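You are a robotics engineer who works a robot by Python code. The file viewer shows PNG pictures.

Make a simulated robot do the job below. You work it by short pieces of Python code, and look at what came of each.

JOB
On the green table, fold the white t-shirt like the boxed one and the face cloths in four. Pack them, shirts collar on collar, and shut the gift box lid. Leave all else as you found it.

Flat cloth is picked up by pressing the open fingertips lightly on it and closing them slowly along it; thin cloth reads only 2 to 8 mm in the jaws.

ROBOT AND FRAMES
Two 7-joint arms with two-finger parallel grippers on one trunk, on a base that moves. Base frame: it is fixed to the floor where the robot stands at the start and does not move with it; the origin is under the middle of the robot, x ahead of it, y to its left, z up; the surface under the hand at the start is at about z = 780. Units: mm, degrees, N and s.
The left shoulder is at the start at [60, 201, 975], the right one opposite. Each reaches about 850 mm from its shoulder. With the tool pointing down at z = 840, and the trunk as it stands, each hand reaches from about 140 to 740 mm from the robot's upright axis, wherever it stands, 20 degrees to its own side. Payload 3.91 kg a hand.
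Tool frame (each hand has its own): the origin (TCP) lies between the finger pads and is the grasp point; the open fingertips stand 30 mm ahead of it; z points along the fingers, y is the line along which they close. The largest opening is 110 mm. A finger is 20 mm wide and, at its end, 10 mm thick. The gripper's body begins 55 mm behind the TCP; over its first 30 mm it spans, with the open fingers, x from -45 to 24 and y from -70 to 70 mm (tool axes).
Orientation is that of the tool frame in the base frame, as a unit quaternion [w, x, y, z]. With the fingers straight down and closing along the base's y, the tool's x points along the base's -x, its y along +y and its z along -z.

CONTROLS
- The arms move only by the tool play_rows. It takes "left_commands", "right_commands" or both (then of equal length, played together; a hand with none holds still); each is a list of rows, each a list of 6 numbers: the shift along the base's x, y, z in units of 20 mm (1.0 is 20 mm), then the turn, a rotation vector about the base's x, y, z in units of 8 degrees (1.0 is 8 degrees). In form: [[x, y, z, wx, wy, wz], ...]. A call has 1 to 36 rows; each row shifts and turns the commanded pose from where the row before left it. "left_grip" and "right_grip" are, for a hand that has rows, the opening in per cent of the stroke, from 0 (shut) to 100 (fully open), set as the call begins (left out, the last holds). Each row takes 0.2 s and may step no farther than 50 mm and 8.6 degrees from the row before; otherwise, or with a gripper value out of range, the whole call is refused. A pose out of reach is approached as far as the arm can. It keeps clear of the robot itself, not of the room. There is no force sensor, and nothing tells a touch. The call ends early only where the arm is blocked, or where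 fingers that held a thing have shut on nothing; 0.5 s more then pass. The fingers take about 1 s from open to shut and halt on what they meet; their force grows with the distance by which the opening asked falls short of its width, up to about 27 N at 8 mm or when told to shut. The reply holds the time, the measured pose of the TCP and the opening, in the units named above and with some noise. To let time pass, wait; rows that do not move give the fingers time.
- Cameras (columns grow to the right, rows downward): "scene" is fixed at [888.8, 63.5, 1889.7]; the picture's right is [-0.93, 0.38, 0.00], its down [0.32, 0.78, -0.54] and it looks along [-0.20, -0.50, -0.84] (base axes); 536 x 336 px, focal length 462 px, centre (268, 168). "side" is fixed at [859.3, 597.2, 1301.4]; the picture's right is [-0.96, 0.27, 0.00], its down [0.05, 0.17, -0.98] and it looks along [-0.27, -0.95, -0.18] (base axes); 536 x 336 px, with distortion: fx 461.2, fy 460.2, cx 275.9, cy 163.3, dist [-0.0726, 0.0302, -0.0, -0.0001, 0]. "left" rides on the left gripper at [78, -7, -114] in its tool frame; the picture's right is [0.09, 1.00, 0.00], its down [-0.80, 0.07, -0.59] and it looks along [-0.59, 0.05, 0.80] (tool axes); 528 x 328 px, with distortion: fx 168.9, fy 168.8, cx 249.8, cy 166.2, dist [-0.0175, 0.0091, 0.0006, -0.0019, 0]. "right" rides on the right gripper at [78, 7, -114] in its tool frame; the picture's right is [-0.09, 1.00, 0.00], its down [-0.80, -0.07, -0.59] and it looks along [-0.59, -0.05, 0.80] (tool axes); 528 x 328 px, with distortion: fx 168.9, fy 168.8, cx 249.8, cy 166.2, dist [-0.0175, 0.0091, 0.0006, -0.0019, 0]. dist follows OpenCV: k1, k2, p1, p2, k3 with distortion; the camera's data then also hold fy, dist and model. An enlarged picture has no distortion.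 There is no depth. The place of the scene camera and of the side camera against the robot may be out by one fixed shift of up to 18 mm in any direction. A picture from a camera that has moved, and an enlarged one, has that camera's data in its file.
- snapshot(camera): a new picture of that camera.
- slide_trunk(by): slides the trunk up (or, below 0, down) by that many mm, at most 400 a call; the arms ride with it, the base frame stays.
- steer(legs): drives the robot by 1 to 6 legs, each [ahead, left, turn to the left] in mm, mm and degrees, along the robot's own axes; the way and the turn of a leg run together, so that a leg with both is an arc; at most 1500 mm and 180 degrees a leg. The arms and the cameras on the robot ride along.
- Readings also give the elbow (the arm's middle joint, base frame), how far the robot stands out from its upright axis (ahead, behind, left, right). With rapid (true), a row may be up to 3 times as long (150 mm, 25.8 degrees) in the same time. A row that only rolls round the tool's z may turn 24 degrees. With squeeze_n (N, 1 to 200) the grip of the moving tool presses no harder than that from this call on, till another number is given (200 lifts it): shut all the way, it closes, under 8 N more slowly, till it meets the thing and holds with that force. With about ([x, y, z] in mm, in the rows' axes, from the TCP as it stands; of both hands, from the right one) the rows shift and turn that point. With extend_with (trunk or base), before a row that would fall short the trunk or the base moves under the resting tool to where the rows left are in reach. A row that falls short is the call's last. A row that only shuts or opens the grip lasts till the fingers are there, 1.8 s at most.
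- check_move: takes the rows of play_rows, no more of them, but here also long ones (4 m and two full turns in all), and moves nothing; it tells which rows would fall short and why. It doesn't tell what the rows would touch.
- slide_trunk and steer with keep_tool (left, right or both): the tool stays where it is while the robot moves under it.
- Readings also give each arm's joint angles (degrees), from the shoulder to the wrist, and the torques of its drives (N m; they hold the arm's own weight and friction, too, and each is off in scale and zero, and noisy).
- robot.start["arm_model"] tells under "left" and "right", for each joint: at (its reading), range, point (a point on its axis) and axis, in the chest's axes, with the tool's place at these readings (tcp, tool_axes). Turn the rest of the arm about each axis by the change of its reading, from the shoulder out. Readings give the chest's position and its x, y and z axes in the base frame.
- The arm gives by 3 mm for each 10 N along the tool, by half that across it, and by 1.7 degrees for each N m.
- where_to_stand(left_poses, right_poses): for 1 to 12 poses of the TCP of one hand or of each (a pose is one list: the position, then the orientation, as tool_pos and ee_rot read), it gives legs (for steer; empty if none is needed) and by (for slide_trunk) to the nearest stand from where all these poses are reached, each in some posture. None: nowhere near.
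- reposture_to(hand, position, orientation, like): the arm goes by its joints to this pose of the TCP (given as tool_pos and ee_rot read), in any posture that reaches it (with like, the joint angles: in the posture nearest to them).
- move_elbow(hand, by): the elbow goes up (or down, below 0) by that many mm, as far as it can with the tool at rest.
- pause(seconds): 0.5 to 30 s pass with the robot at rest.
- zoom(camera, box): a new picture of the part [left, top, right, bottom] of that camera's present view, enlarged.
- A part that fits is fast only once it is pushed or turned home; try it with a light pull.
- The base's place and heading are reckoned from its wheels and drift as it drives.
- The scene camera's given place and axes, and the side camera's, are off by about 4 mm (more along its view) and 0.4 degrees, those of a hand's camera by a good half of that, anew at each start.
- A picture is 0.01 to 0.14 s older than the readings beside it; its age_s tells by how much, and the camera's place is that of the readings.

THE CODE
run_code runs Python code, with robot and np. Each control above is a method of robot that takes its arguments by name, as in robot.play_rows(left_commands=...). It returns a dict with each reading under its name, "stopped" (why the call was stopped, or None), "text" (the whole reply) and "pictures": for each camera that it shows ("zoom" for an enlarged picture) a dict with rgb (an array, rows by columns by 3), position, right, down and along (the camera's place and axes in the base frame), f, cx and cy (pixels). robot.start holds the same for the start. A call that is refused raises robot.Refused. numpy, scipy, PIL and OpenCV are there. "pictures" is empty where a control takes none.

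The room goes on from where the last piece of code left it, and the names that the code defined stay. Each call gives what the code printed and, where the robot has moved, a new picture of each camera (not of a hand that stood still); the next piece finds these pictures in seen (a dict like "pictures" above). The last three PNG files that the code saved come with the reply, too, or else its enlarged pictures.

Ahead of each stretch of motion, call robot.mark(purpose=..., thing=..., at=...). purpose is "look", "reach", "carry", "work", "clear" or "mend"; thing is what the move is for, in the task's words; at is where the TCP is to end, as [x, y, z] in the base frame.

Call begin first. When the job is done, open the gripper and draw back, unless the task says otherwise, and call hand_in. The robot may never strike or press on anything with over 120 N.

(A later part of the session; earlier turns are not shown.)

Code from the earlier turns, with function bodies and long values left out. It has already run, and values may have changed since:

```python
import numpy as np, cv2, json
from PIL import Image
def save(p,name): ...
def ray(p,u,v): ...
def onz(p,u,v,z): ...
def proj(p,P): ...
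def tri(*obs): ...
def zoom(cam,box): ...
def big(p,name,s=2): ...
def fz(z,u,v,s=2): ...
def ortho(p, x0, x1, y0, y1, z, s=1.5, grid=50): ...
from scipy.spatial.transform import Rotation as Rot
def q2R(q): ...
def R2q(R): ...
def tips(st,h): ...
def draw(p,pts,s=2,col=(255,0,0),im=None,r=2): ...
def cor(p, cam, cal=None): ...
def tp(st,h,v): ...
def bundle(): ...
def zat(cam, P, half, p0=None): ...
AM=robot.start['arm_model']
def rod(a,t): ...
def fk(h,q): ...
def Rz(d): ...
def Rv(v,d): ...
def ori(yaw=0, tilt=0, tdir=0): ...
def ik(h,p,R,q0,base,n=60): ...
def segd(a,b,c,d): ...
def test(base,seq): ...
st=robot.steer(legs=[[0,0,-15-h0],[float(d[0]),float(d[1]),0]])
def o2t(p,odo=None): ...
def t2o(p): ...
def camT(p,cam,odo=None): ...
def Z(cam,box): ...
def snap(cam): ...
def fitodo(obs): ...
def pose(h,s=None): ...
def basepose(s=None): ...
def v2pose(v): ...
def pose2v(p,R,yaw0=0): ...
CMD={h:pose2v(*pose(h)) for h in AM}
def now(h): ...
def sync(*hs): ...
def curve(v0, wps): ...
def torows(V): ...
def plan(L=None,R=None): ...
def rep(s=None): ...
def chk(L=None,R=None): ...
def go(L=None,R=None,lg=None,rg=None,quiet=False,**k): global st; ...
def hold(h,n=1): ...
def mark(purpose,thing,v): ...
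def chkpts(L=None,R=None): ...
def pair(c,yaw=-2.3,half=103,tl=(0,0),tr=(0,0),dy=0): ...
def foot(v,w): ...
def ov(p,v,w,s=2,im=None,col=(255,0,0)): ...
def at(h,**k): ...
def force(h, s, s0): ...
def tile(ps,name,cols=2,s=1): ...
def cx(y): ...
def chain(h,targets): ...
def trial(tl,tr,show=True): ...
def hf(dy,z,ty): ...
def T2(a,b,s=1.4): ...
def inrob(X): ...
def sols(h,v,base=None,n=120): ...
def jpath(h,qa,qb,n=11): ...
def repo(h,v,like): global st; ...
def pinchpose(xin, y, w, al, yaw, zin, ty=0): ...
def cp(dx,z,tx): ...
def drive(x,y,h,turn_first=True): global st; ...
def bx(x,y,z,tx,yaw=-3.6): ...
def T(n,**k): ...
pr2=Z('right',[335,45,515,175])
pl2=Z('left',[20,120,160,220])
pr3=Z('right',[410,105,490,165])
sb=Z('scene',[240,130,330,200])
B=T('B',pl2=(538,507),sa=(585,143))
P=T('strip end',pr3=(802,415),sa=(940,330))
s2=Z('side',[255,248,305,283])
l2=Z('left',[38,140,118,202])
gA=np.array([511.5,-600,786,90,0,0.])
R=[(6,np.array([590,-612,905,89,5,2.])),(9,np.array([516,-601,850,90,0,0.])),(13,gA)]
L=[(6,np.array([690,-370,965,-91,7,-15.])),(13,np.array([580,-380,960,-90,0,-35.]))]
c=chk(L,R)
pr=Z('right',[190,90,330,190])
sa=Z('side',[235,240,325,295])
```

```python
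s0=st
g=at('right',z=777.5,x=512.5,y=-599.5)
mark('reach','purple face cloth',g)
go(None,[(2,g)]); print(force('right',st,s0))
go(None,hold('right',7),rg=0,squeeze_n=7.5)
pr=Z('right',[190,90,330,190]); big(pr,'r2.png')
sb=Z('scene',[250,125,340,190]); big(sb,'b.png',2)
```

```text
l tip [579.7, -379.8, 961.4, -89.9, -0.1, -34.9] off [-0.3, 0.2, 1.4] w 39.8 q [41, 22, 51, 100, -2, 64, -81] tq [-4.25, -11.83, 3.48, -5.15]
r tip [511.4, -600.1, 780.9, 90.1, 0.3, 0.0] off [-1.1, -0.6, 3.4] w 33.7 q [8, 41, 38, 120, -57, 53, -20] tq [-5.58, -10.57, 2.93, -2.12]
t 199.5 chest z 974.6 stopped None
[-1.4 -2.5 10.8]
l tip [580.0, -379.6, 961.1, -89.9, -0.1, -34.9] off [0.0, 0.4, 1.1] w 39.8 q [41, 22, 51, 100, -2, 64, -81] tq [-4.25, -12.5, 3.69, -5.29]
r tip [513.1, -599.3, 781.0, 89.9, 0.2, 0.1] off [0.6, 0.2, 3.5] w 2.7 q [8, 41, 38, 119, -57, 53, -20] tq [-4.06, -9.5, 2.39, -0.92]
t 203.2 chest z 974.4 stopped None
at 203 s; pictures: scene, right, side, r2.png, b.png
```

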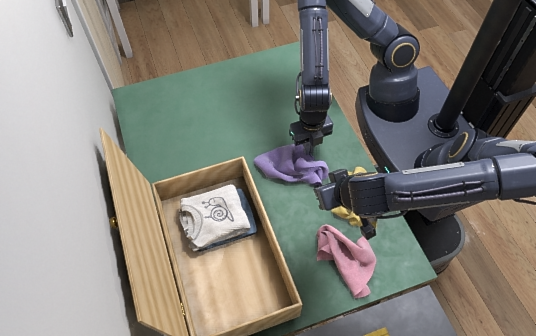

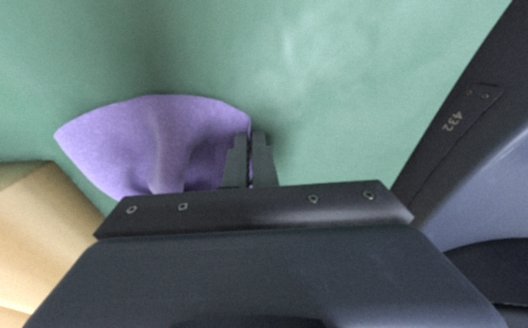

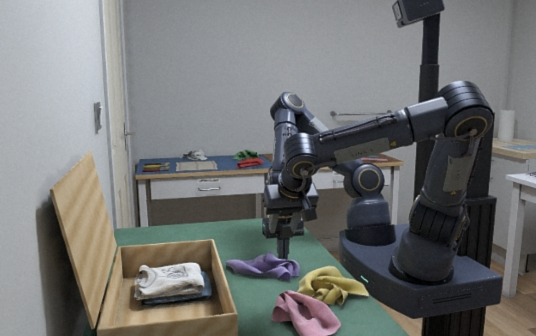

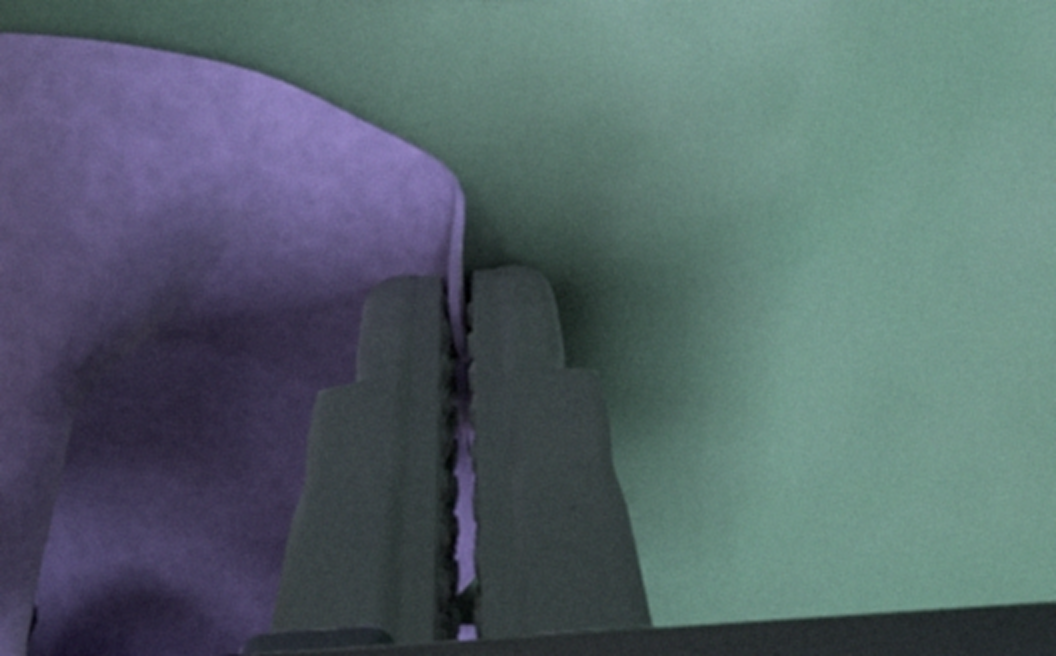

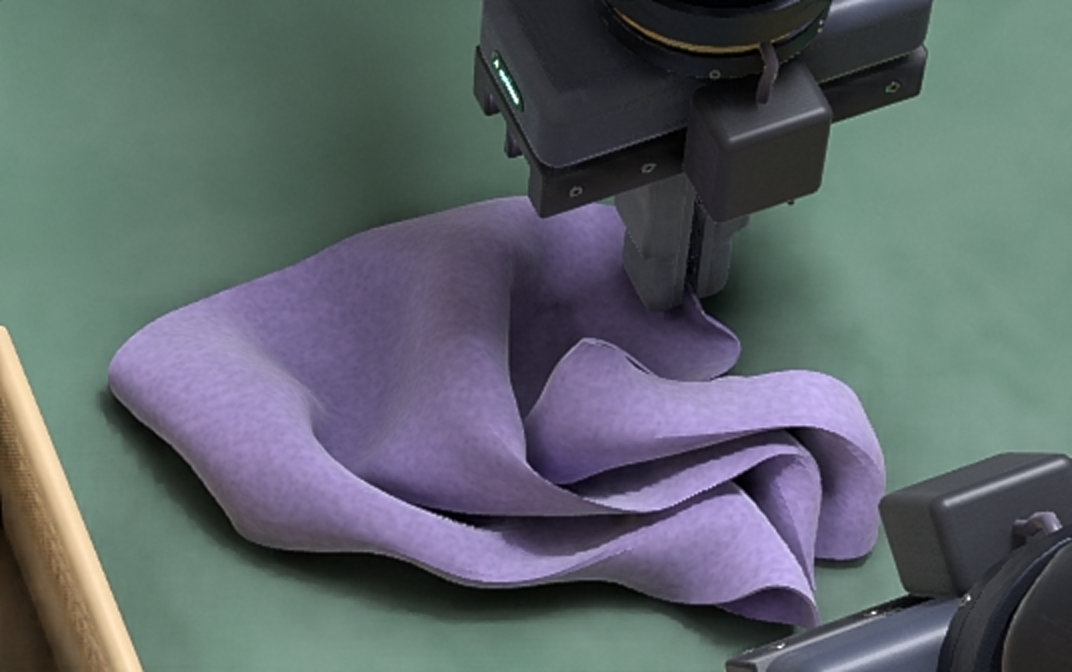

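```python
top=np.array([570,-680,1140,90,12,15.])
R=[(3,at('right',z=830,dx=8)),(9,np.array([555,-645,1010,90,5,6.])),(15,top),(17,top)]
c=chk(None,R)
if 'every row' in c['text']:
    mark('work','purple face cloth',top)
    go(None,R,squeeze_n=200)
    pl=snap('left'); big(pl,'l.png')
    sa=Z('side',[200,150,330,290]); big(sa,'a.png',2)
    sb=Z('scene',[230,50,370,190]); big(sb,'b.png',2)
```

```text
right_commands 17 max step 35.4 2.5
every row is in reach
l tip [580.0, -379.9, 961.2, -89.9, -0.1, -34.9] off [0.0, 0.1, 1.2] w 39.8 q [41, 22, 51, 100, -2, 64, -81] tq [-4.15, -12.67, 3.68, -5.24]
r tip [569.6, -680.8, 1140.4, 89.9, 12.1, 15.0] off [-0.4, -0.8, 0.4] w 2.4 q [30, 7, 57, 80, -15, 88, -67] tq [-3.83, -9.26, 3.3, -5.66]
t 206.7 chest z 974.3 stopped None
at 207 s; pictures: scene, right, side, l.png, a.png, b.png
```

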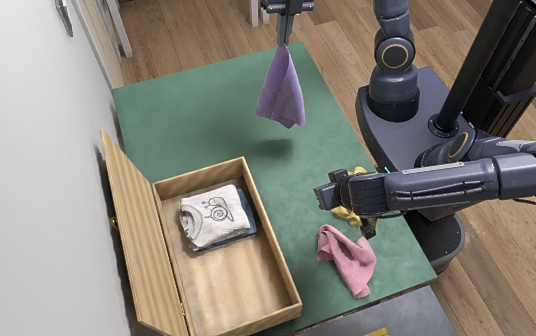

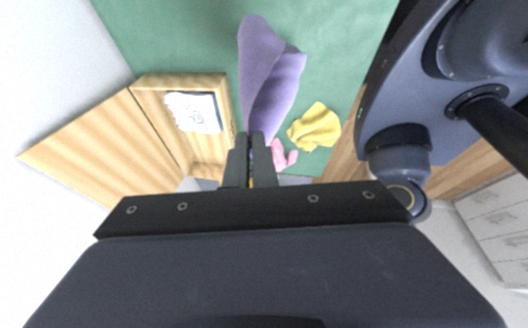

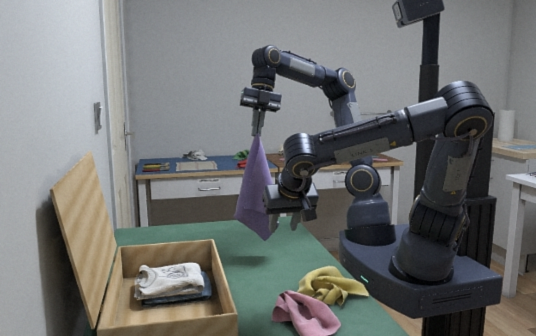

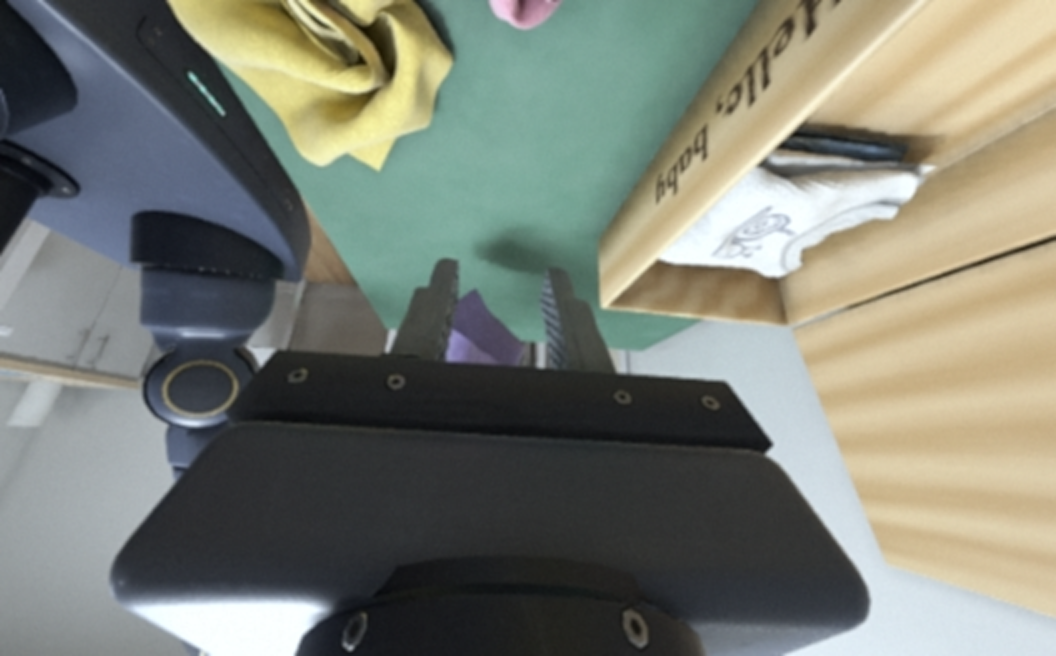

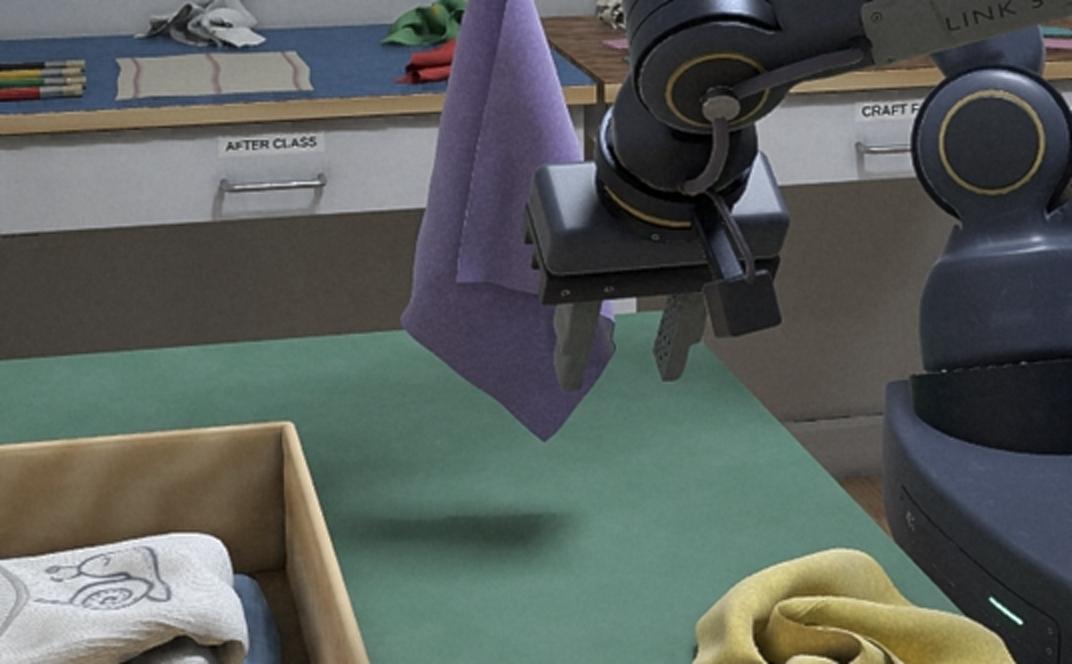

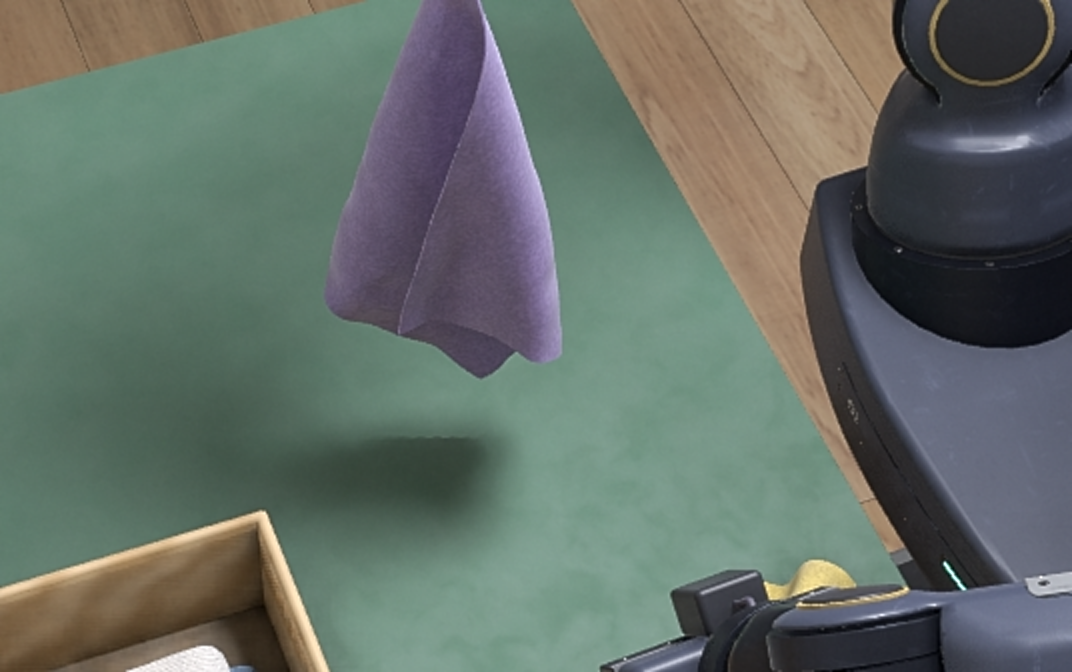

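```python
sa=Z('side',[215,130,315,250]); sb=Z('scene',[240,40,330,135]); pr2=Z('right',[200,5,340,150])
big(sa,'a.png');big(sb,'b.png');big(pr2,'r.png')
```

```text
at 211 s; pictures: a.png, b.png, r.png
```

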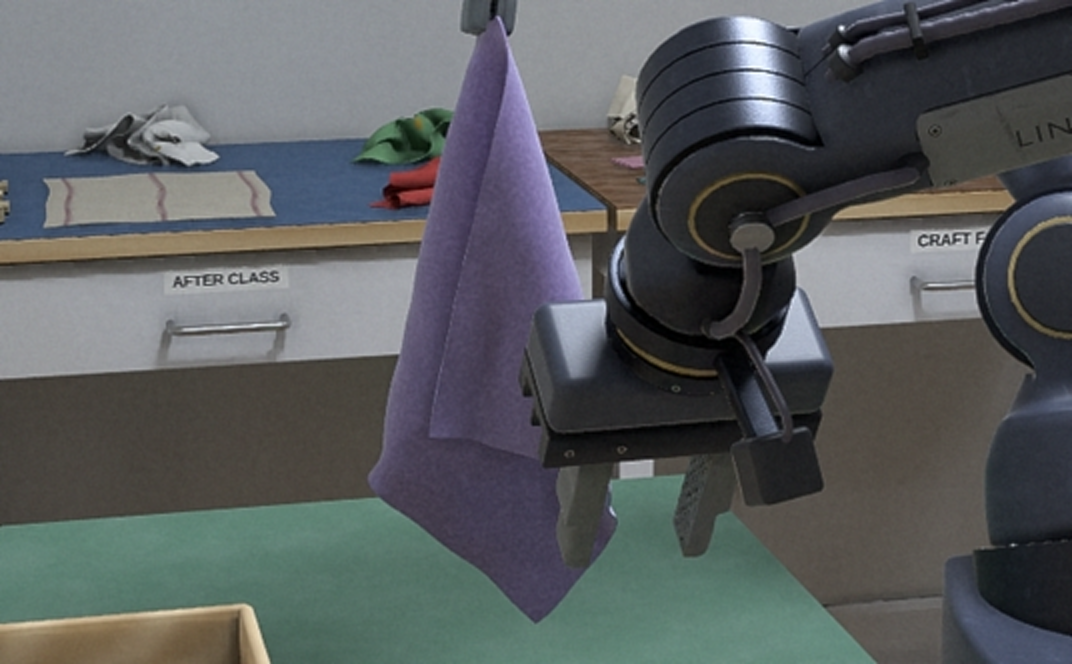

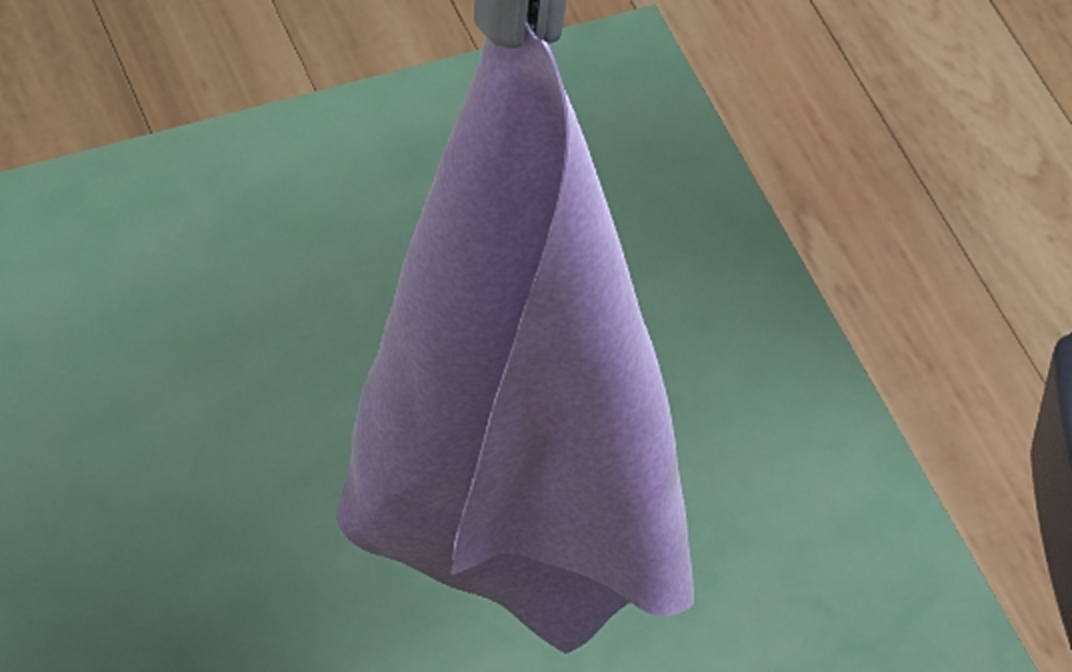

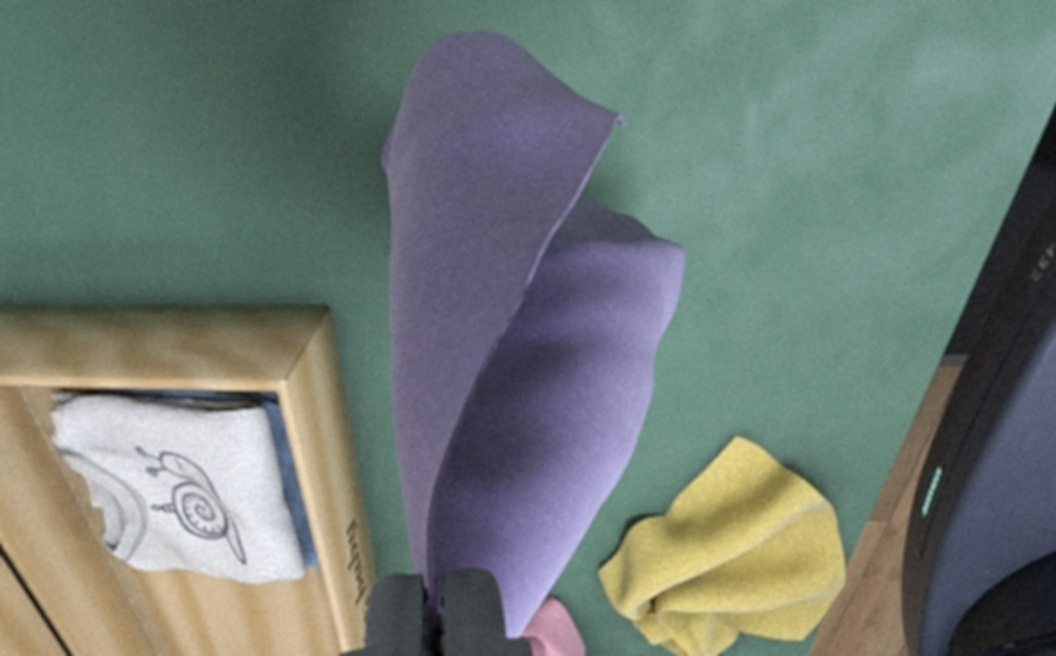

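```python
def curve3(p1,c1,p2,c2):
    c2=np.array(c2,float);d=np.vstack([np.linspace(c2[i],c2[i+1],40) for i in range(len(c2)-1)])
    r2=[ray(*fz(p2,u,v)) for u,v in d]; out=[]
    for u,v in c1:
        o1,d1=ray(*fz(p1,u,v));best=None
        for o2,d2 in r2:
            n=np.cross(d1,d2);e=abs((o2-o1)@n)/np.linalg.norm(n)
            if best is None or e<best[0]:
                t=np.linalg.lstsq(np.stack([d1,-d2],1),o2-o1,rcond=None)[0];best=(e,(o1+t[0]*d1+o2+t[1]*d2)/2)
        out.append(best[1]);print(best[1].round(),round(best[0],1))
    return np.array(out)
B=T('B',sa=(429,437),sb=(452,573)); C=T('C',sa=(537,622),sb=(567,653))
T('grip',sa=(498,17),sb=(528,25))
E1=curve3(sa,[(434,400),(445,335),(470,230),(498,120),(507,65)],sb,[(452,573),(458,530),(480,445),(520,325),(555,200),(567,125),(555,60)])
E2=curve3(sa,[(450,438),(475,441),(505,449),(535,456)],sb,[(452,573),(475,563),(500,554),(530,556),(580,576),(630,603),(665,615),(692,603)])
print(np.linalg.norm(B-CMD['right'][:3]),np.linalg.norm(C-CMD['right'][:3]))
```

```text
B [615.0, -626.0, 939.0] [0.1, 0.1]
C [551.0, -655.0, 824.0] [0.2, 0.2]
grip [567.0, -675.0, 1147.0] [2.0, 2.0]
[ 611. -629.  958.] 0.1
[ 605. -629.  991.] 0.1
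[ 591. -631. 1045.] 0.3
[ 574. -638. 1099.] 0.2
[ 567. -645. 1126.] 0.1
[ 603. -629.  937.] 0.0
[ 590. -630.  934.] 0.1
[ 576. -621.  931.] 0.1
[ 564. -606.  931.] 0.1
212.49128460021242 318.07745207218096
at 211 s; pictures: none, as the robot has not moved
```

```python
top=np.array([600,-690,1140,180,6,14.])
pre=np.array([546,-585,960,-90,0,-74.])
R=[(14,top),(16,top)]
L=[(16,pre)]
c=chk(L,R)
test(basepose(),[]) 
for h,v in(('left',pre),('right',top)):
    q,e,pts=ik(h,*v2pose(v),st[h+'_joint angles'],basepose());print(h,q.round(),e.round(1),pts[3].round())
```

```text
left_commands 16 max step 16.0 3.2
right_commands 16 max step 3.4 8.9
every row is in reach
left [ 37.  51.  64. 115.  20.  25. -97.] 0.1 [ 414.  -92. 1118.]
right [  28.   24.   69.   67.  -31.  101. -149.] 0.0 [ 324. -883. 1243.]
at 211 s; pictures: scene, side
```

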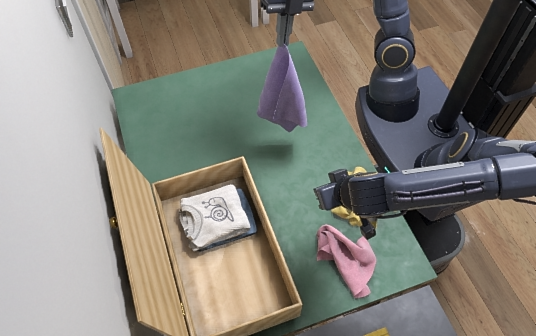

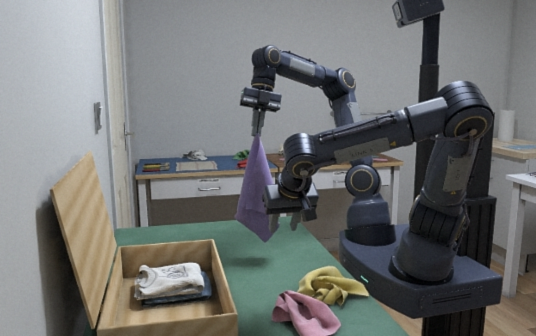

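```python
R=[(16,top),(19,top)]
L=[(17,pre)]
mark('reach','purple face cloth',pre)
go(L,R,lg=44)
pl=snap('left'); big(pl,'l.png')
sa=Z('side',[215,130,315,250]); sb=Z('scene',[240,40,340,150])
big(sa,'a.png');big(sb,'b.png')
```

```text
l tip [545.5, -584.3, 961.0, -89.9, -0.2, -73.9] off [-0.5, 0.7, 1.0] w 43.9 q [39, 51, 66, 116, 18, 25, -96] tq [-4.71, -13.73, 5.72, -2.53]
r tip [600.3, -690.2, 1140.5, 179.9, 6.0, 14.2] off [0.3, -0.2, 0.5] w 2.4 q [29, 24, 72, 68, -32, 102, -147] tq [-5.11, -13.29, 4.23, -4.23]
t 214.7 chest z 973.8 stopped None
at 215 s; pictures: scene, right, left, side, l.png, a.png, b.png
```

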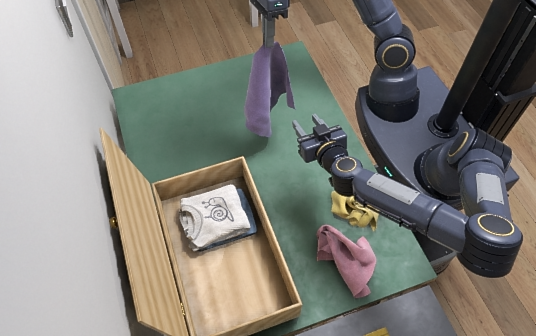

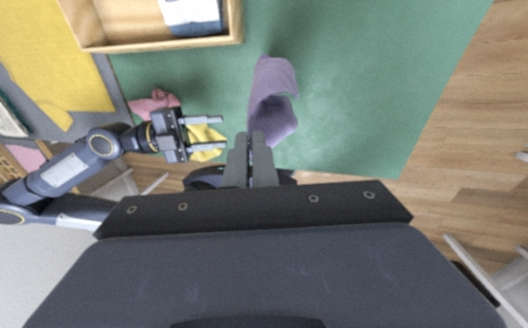

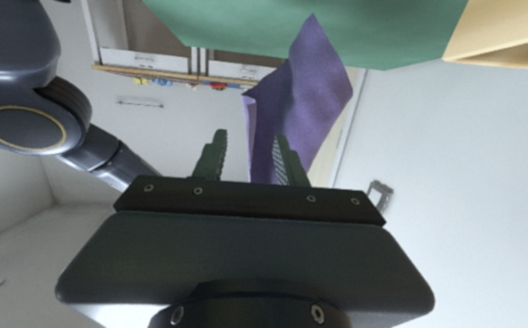

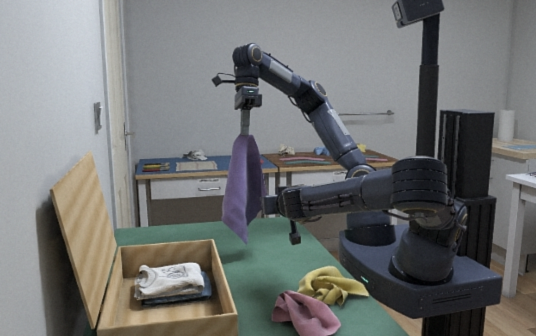

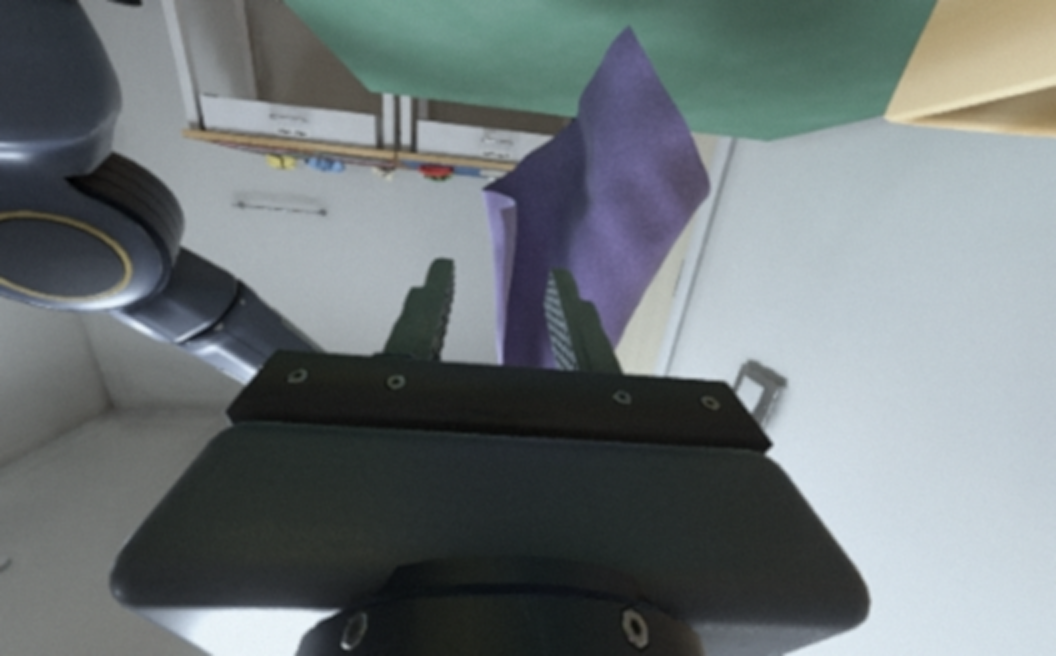

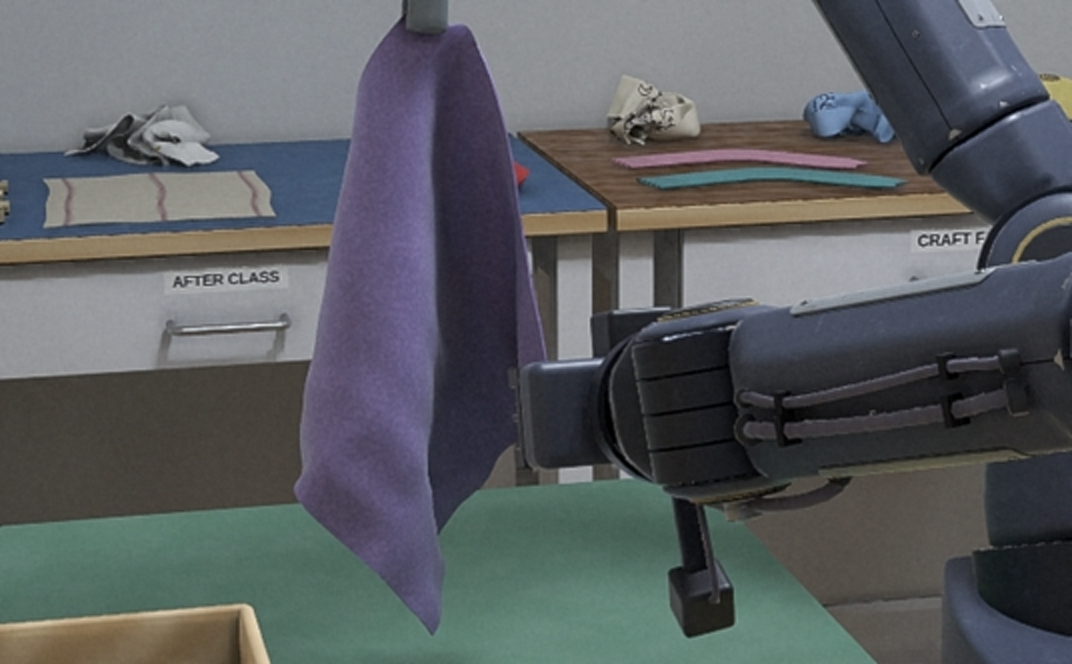

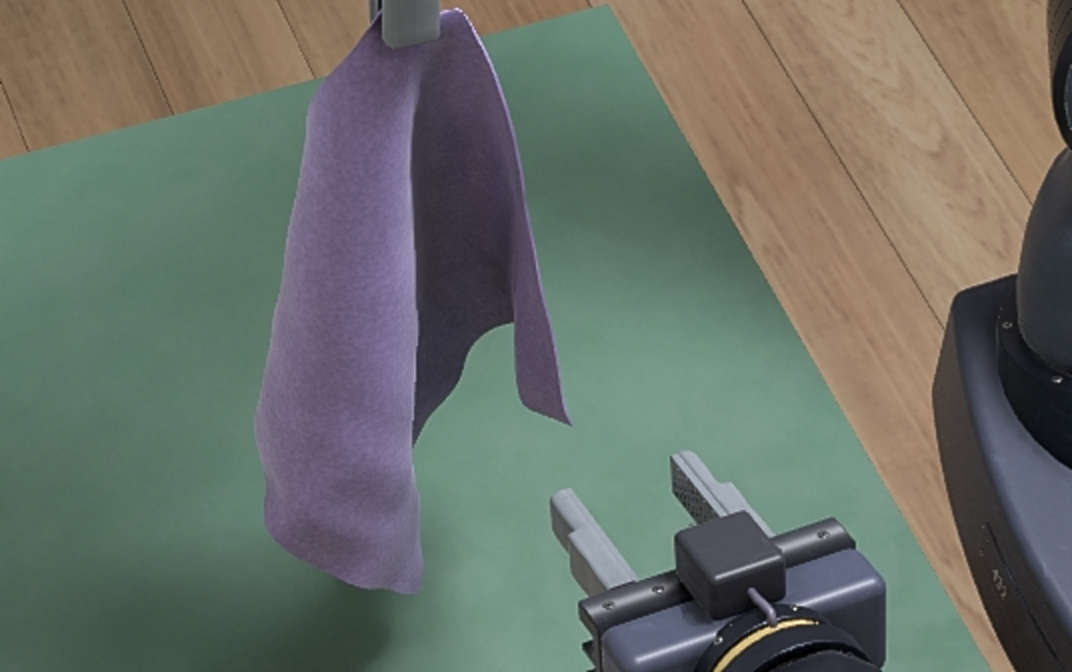

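```python
sb=Z('scene',[260,75,330,135]); pl2=Z('left',[205,70,305,150])
tile([sb,pl2],'b.png',1,2)
sb0=sb
```

```text
at 216 s; pictures: b.png
```

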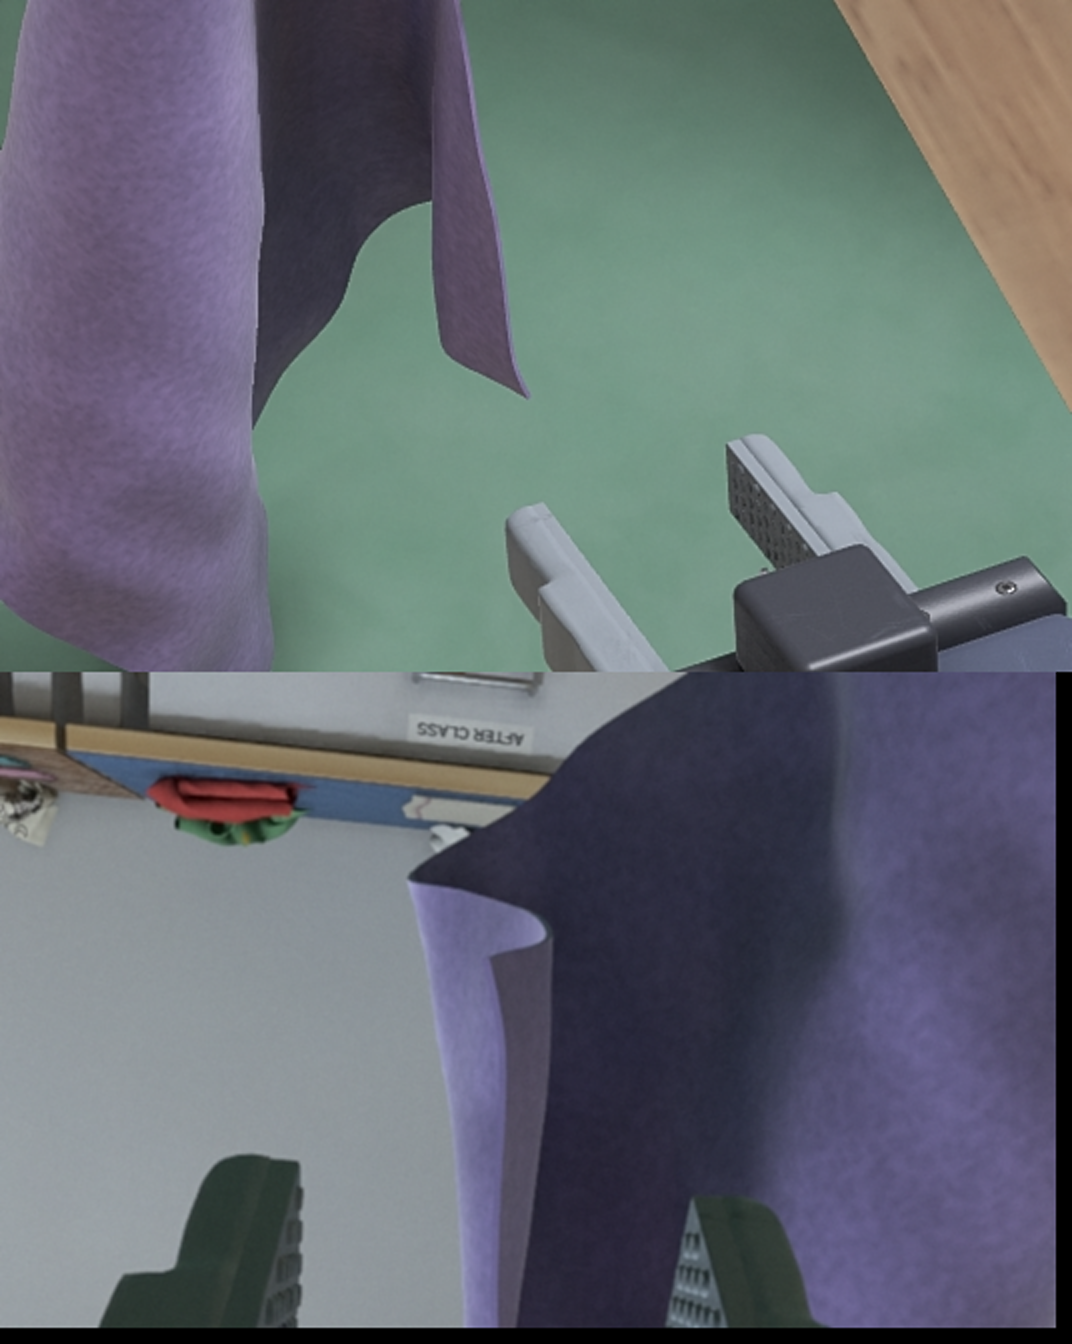

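```python
rep()
B=T('B',sb=(528,398),pl2=(491,285))
K=T('bend',sb=(444,350),pl2=(549,258))
E1=curve3(sb,[(515,355),(503,270),(490,190)],pl2,[(491,285),(500,330),(506,390),(503,480),(498,600),(497,650)])
```

```text
l tip [545.5, -584.3, 961.0, -89.9, -0.2, -73.9] off [-0.5, 0.7, 1.0] w 43.9 q [39, 51, 66, 116, 18, 25, -96] tq [-4.71, -13.73, 5.72, -2.53]
r tip [600.3, -690.2, 1140.5, 179.9, 6.0, 14.2] off [0.3, -0.2, 0.5] w 2.4 q [29, 24, 72, 68, -32, 102, -147] tq [-5.11, -13.29, 4.23, -4.23]
t 214.7 chest z 973.8 stopped None
B [544.0, -646.0, 928.0] [0.2, 0.2]
bend [555.0, -671.0, 923.0] [0.7, 0.7]
[ 548. -647.  943.] 0.0
[ 550. -653.  968.] 0.0
[ 551. -661.  989.] 0.6
at 216 s; pictures: none, as the robot has not moved
```

```python
g=np.array([552,-672,937.5,-90,0,-76.])
mark('reach','purple face cloth',g)
go([(6,g)],None,quiet=True)
go(hold('left',2),None,lg=0,squeeze_n=200)
sb=Z('scene',[260,65,330,125]); pl2=Z('left',[205,90,305,170])
tile([sb,pl2],'b.png',1,2)
```

```text
l tip [551.4, -672.0, 938.5, -89.8, 0.2, -75.9] off [-0.6, -0.0, 1.0] w 2.0 q [24, 63, 61, 112, 16, 12, -96] tq [-5.64, -14.05, 6.38, -1.68]
r tip [600.1, -690.9, 1139.8, 179.9, 6.0, 14.2] off [0.1, -0.9, -0.2] w 2.4 q [29, 24, 72, 68, -32, 102, -147] tq [-5.03, -13.1, 4.28, -4.48]
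t 219.1 chest z 973.8 stopped None
at 219 s; pictures: scene, left, side, b.png
```

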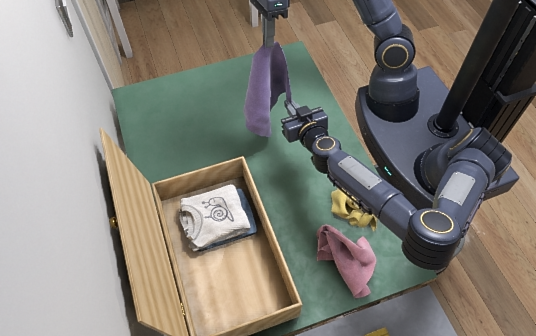

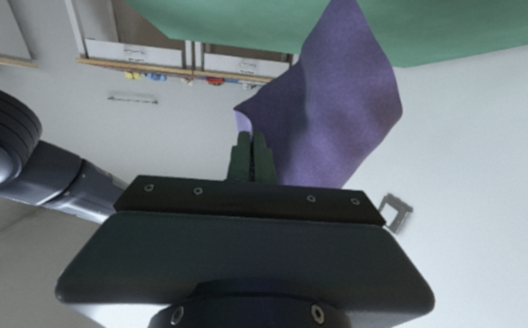

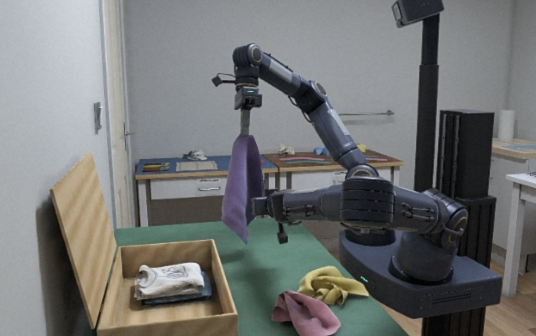

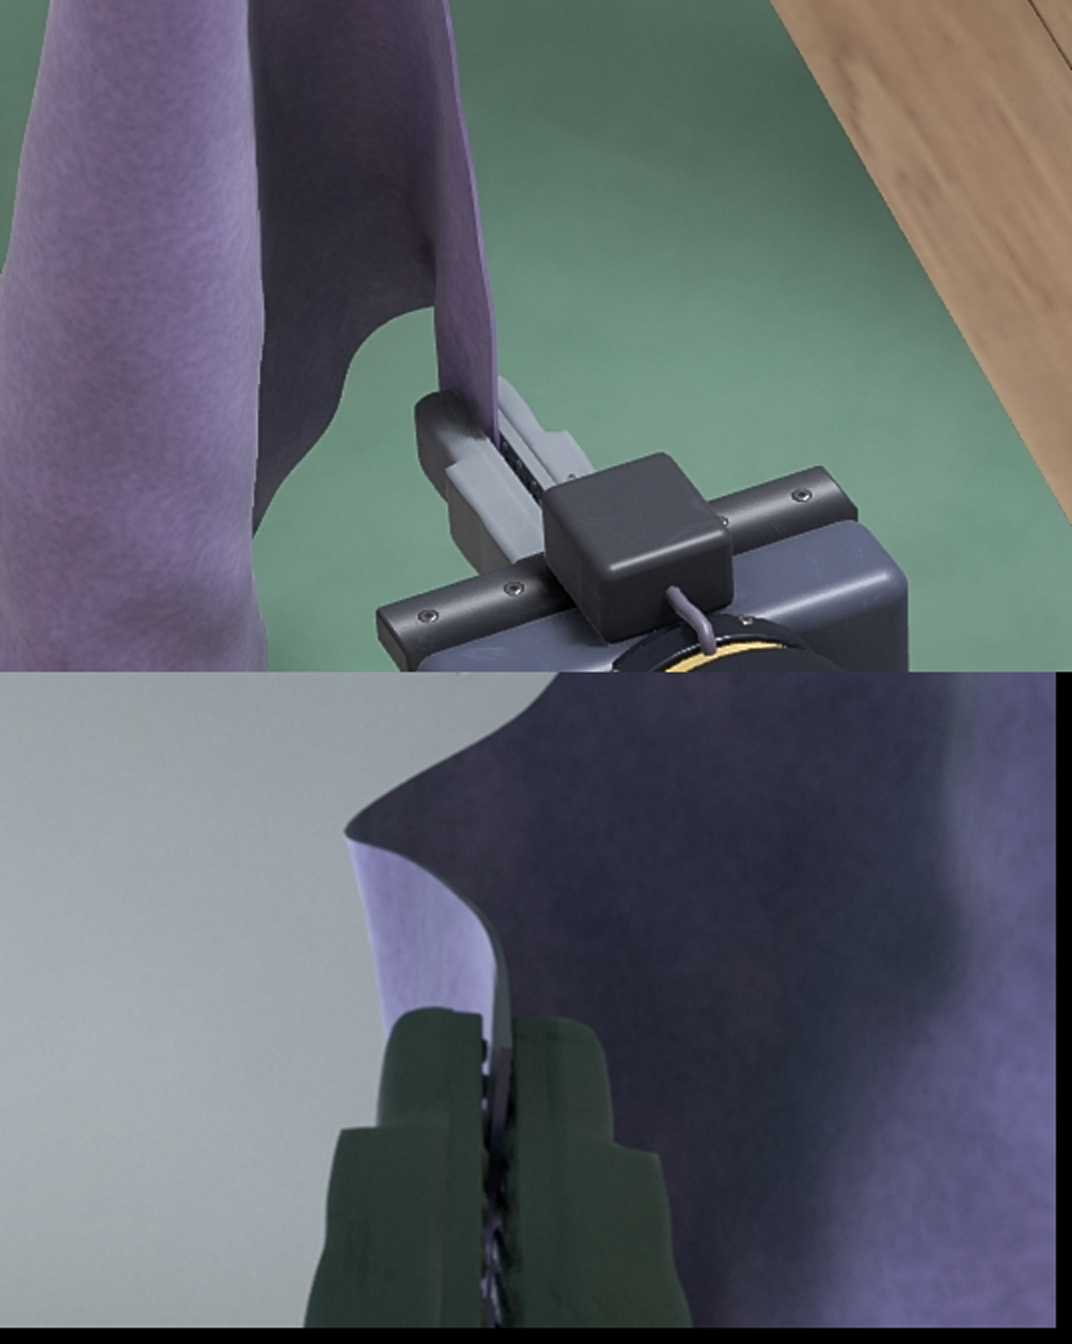

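```python
def Rx_(a): return Rot.from_euler('x',a,degrees=True).as_matrix()
def Ry_(a): return Rot.from_euler('y',a,degrees=True).as_matrix()
def pv(x,y,z,yaw,tx,ty,turn=0):
    # lean sideways first (in the cloth's plane), then about the held edge, then turn about the upright
    R=Rz(turn)@Ry_(-tx)@Rx_(ty)@v2pose(np.array([0,0,0,yaw,0,0.]))[1]
    return pose2v(np.array([x,y,z])-30*R[:,2],R,yaw+turn)
print(pv(500,-700,1000,90,25,33).round(1), pv(500,-700,1000,90,0,33).round(1))
def spread(m1,d1,n,lv,rv,bulge=22,slack=12,u1=(0,1,0)):
    l0,r0=CMD['left'].copy(),CMD['right'].copy();m0=(l0[:3]+r0[:3])/2;u0=l0[:3]-r0[:3];d0=np.linalg.norm(u0);u0/=d0
    u1=np.array(u1,float);om=np.arccos(u0@u1);L=[];R=[]
    for k in range(1,n+1):
        s=k/n;s=s-np.sin(2*np.pi*s)/(2*np.pi)*.55
        u=(np.sin((1-s)*om)*u0+np.sin(s*om)*u1)/np.sin(om);d=d0+(d1-d0)*s-slack*np.sin(np.pi*s);m=m0+(np.array(m1)-m0)*s+[0,0,bulge*np.sin(np.pi*s)]
        L.append((k,np.r_[m+u*d/2,l0[3:]+(np.array(lv)-l0[3:])*s]));R.append((k,np.r_[m-u*d/2,r0[3:]+(np.array(rv)-r0[3:])*s]))
    return L,R
L,R=spread((500,-672,1040),207,19,(-90,8,-3),pv(0,0,0,90,8,32)[3:])
c=chk(L,R)
q={h:st[h+'_joint angles'] for h in AM}
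for (k,l),(k,r) in list(zip(L,R))[::3]:
    o=''
    for h,v in(('left',l),('right',r)):
        q[h],e,pts=ik(h,*v2pose(v),q[h],basepose());o+=f'{v[:3].round()} {q[h].round()} {e:.0f} '
    print(o)
```

```text
[ 500.  -700.  1000.    97.5   22.1   34. ] [ 500. -700. 1000.   90.    0.   33.]
left_commands 19 max step 14.4 6.0
right_commands 19 max step 15.4 7.4
every row is in reach
[ 550. -668.  940.] [ 23.  60.  60. 111.  17.  14. -95.] 0 [ 598. -693. 1141.] [  30.   24.   72.   67.  -32.  101. -146.] 0 
[ 544. -652.  952.] [ 19.  48.  55. 112.  18.  17. -88.] 0 [ 589. -707. 1143.] [  35.   21.   72.   69.  -27.  100. -141.] 0 
[ 533. -627.  974.] [  7.  31.  43. 111.  16.  28. -75.] 0 [ 573. -729. 1140.] [  47.   15.   72.   72.  -18.   97. -133.] 0 
[ 521. -600. 1001.] [-12.  20.  28. 105.   1.  44. -54.] 0 [ 549. -752. 1121.] [  65.    5.   72.   80.   -2.   92. -128.] 0 
[ 510. -580. 1021.] [-25.  19.  23.  97. -13.  61. -38.] 0 [ 526. -768. 1088.] [  79.   -6.   65.   89.   15.   89. -128.] 0 
[ 503. -572. 1033.] [-32.  22.  22.  92. -21.  73. -31.] 0 [ 509. -774. 1058.] [  82.  -10.   60.   96.   21.   87. -125.] 0 
[ 500. -568. 1040.] [-36.  24.  21.  89. -25.  80. -28.] 0 [ 500. -776. 1040.] [  84.  -11.   58.  100.   23.   86. -122.] 0
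at 219 s; pictures: scene, side
```

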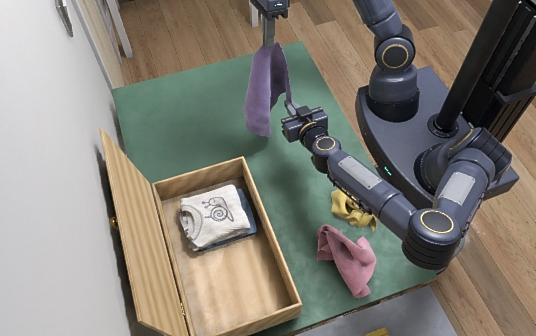

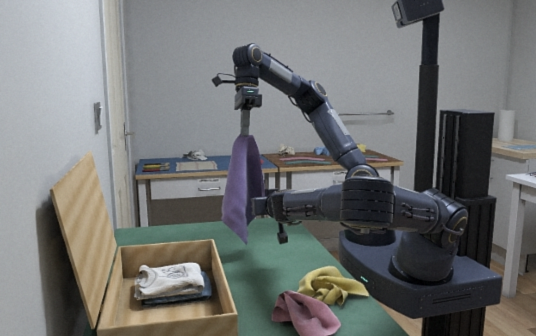

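```python
mark('work','purple face cloth',L[-1][1])
go(L+[(21,L[-1][1])],R+[(21,R[-1][1])])
sa=Z('side',[230,150,350,290]); sb=Z('scene',[250,40,370,190])
big(sa,'a.png');big(sb,'b.png')
```

```text
l tip [499.9, -569.3, 1040.5, -89.9, 8.1, -2.9] off [-0.1, -0.8, 0.5] w 2.0 q [-33, 24, 25, 89, -26, 80, -27] tq [-3.5, -10.78, 2.05, -6.39]
r tip [500.3, -776.2, 1039.8, 92.4, 7.2, 32.2] off [0.3, -0.7, -0.2] w 2.4 q [79, -10, 53, 101, 22, 85, -122] tq [-2.4, -6.31, 1.31, -5.91]
t 223.8 chest z 974.6 stopped None
at 224 s; pictures: scene, right, left, side, a.png, b.png
```

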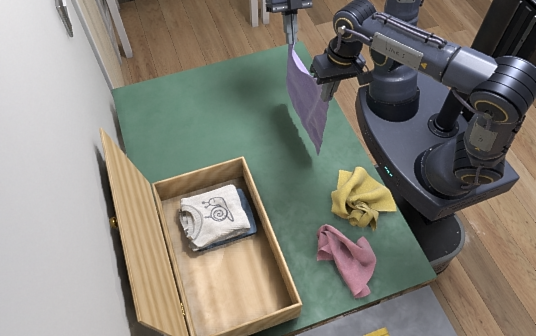

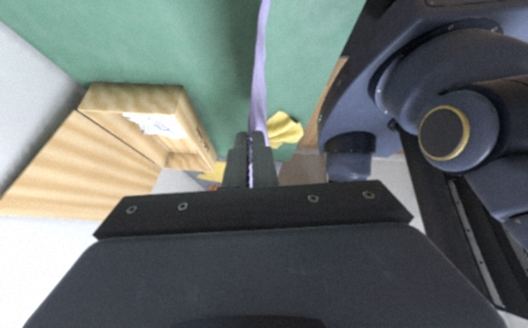

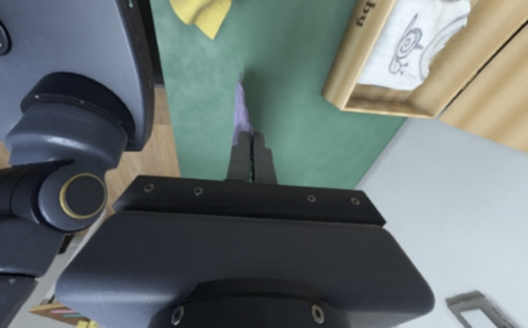

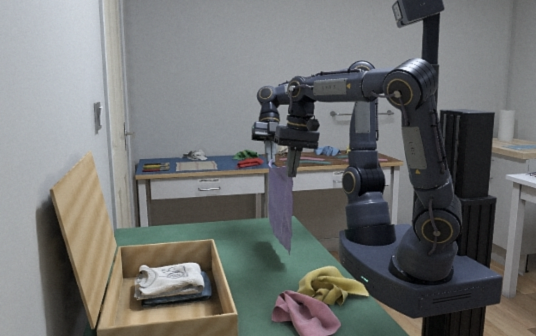

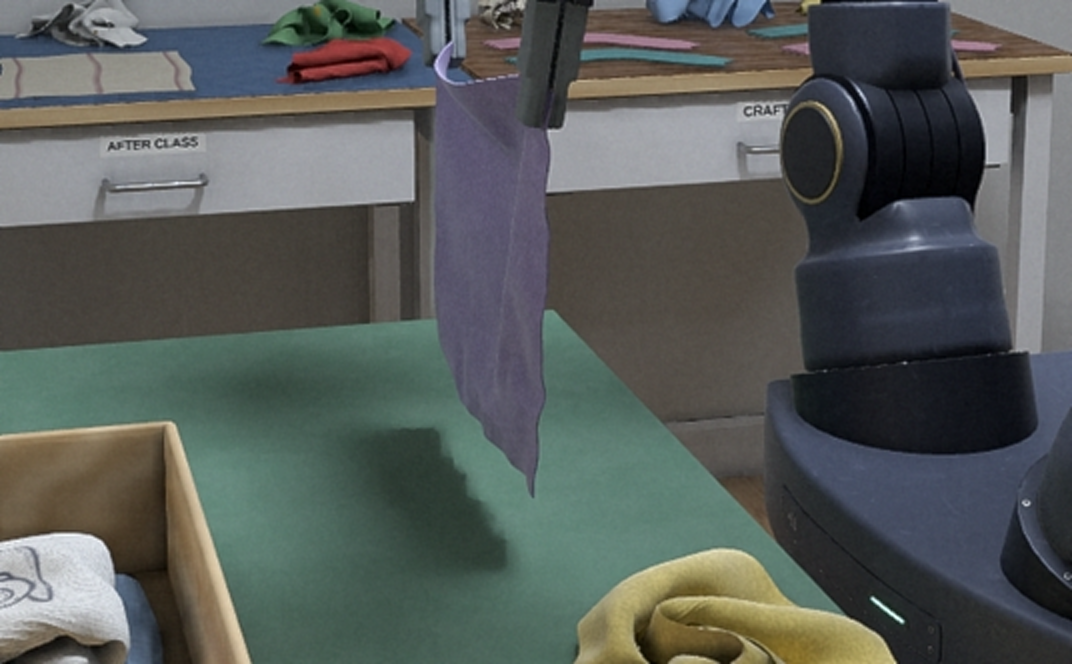

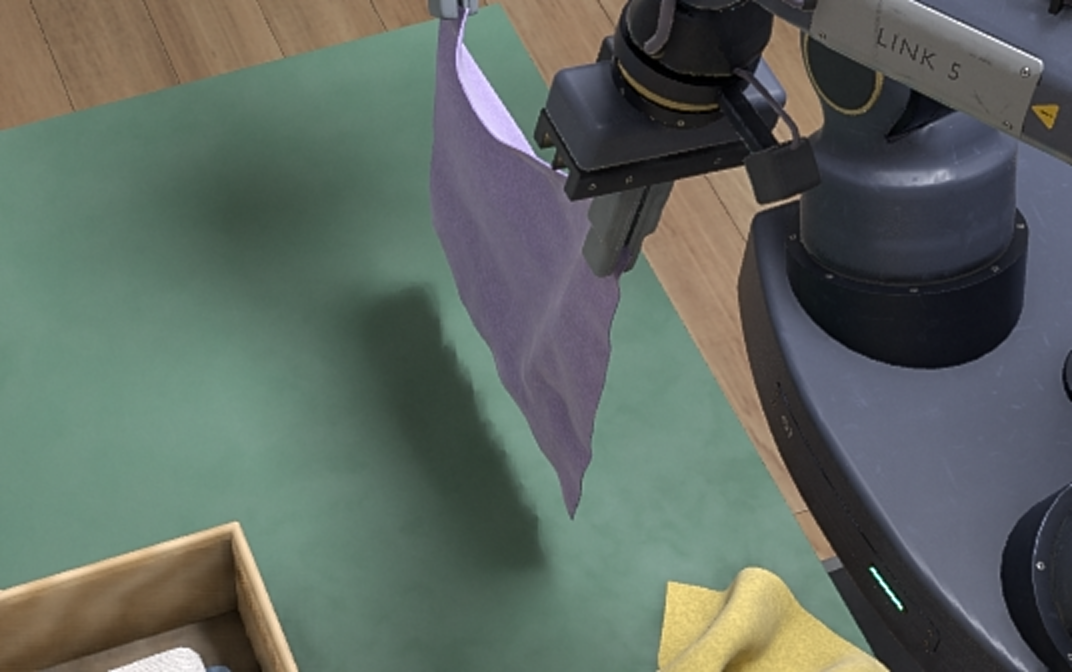

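```python
sa=Z('side',[255,160,315,262]); sb=Z('scene',[275,65,345,162])
big(sa,'a.png');big(sb,'b.png')
pr2=snap('right');big(pr2,'r.png')
```

```text
at 224 s; pictures: a.png, b.png, r.png
```

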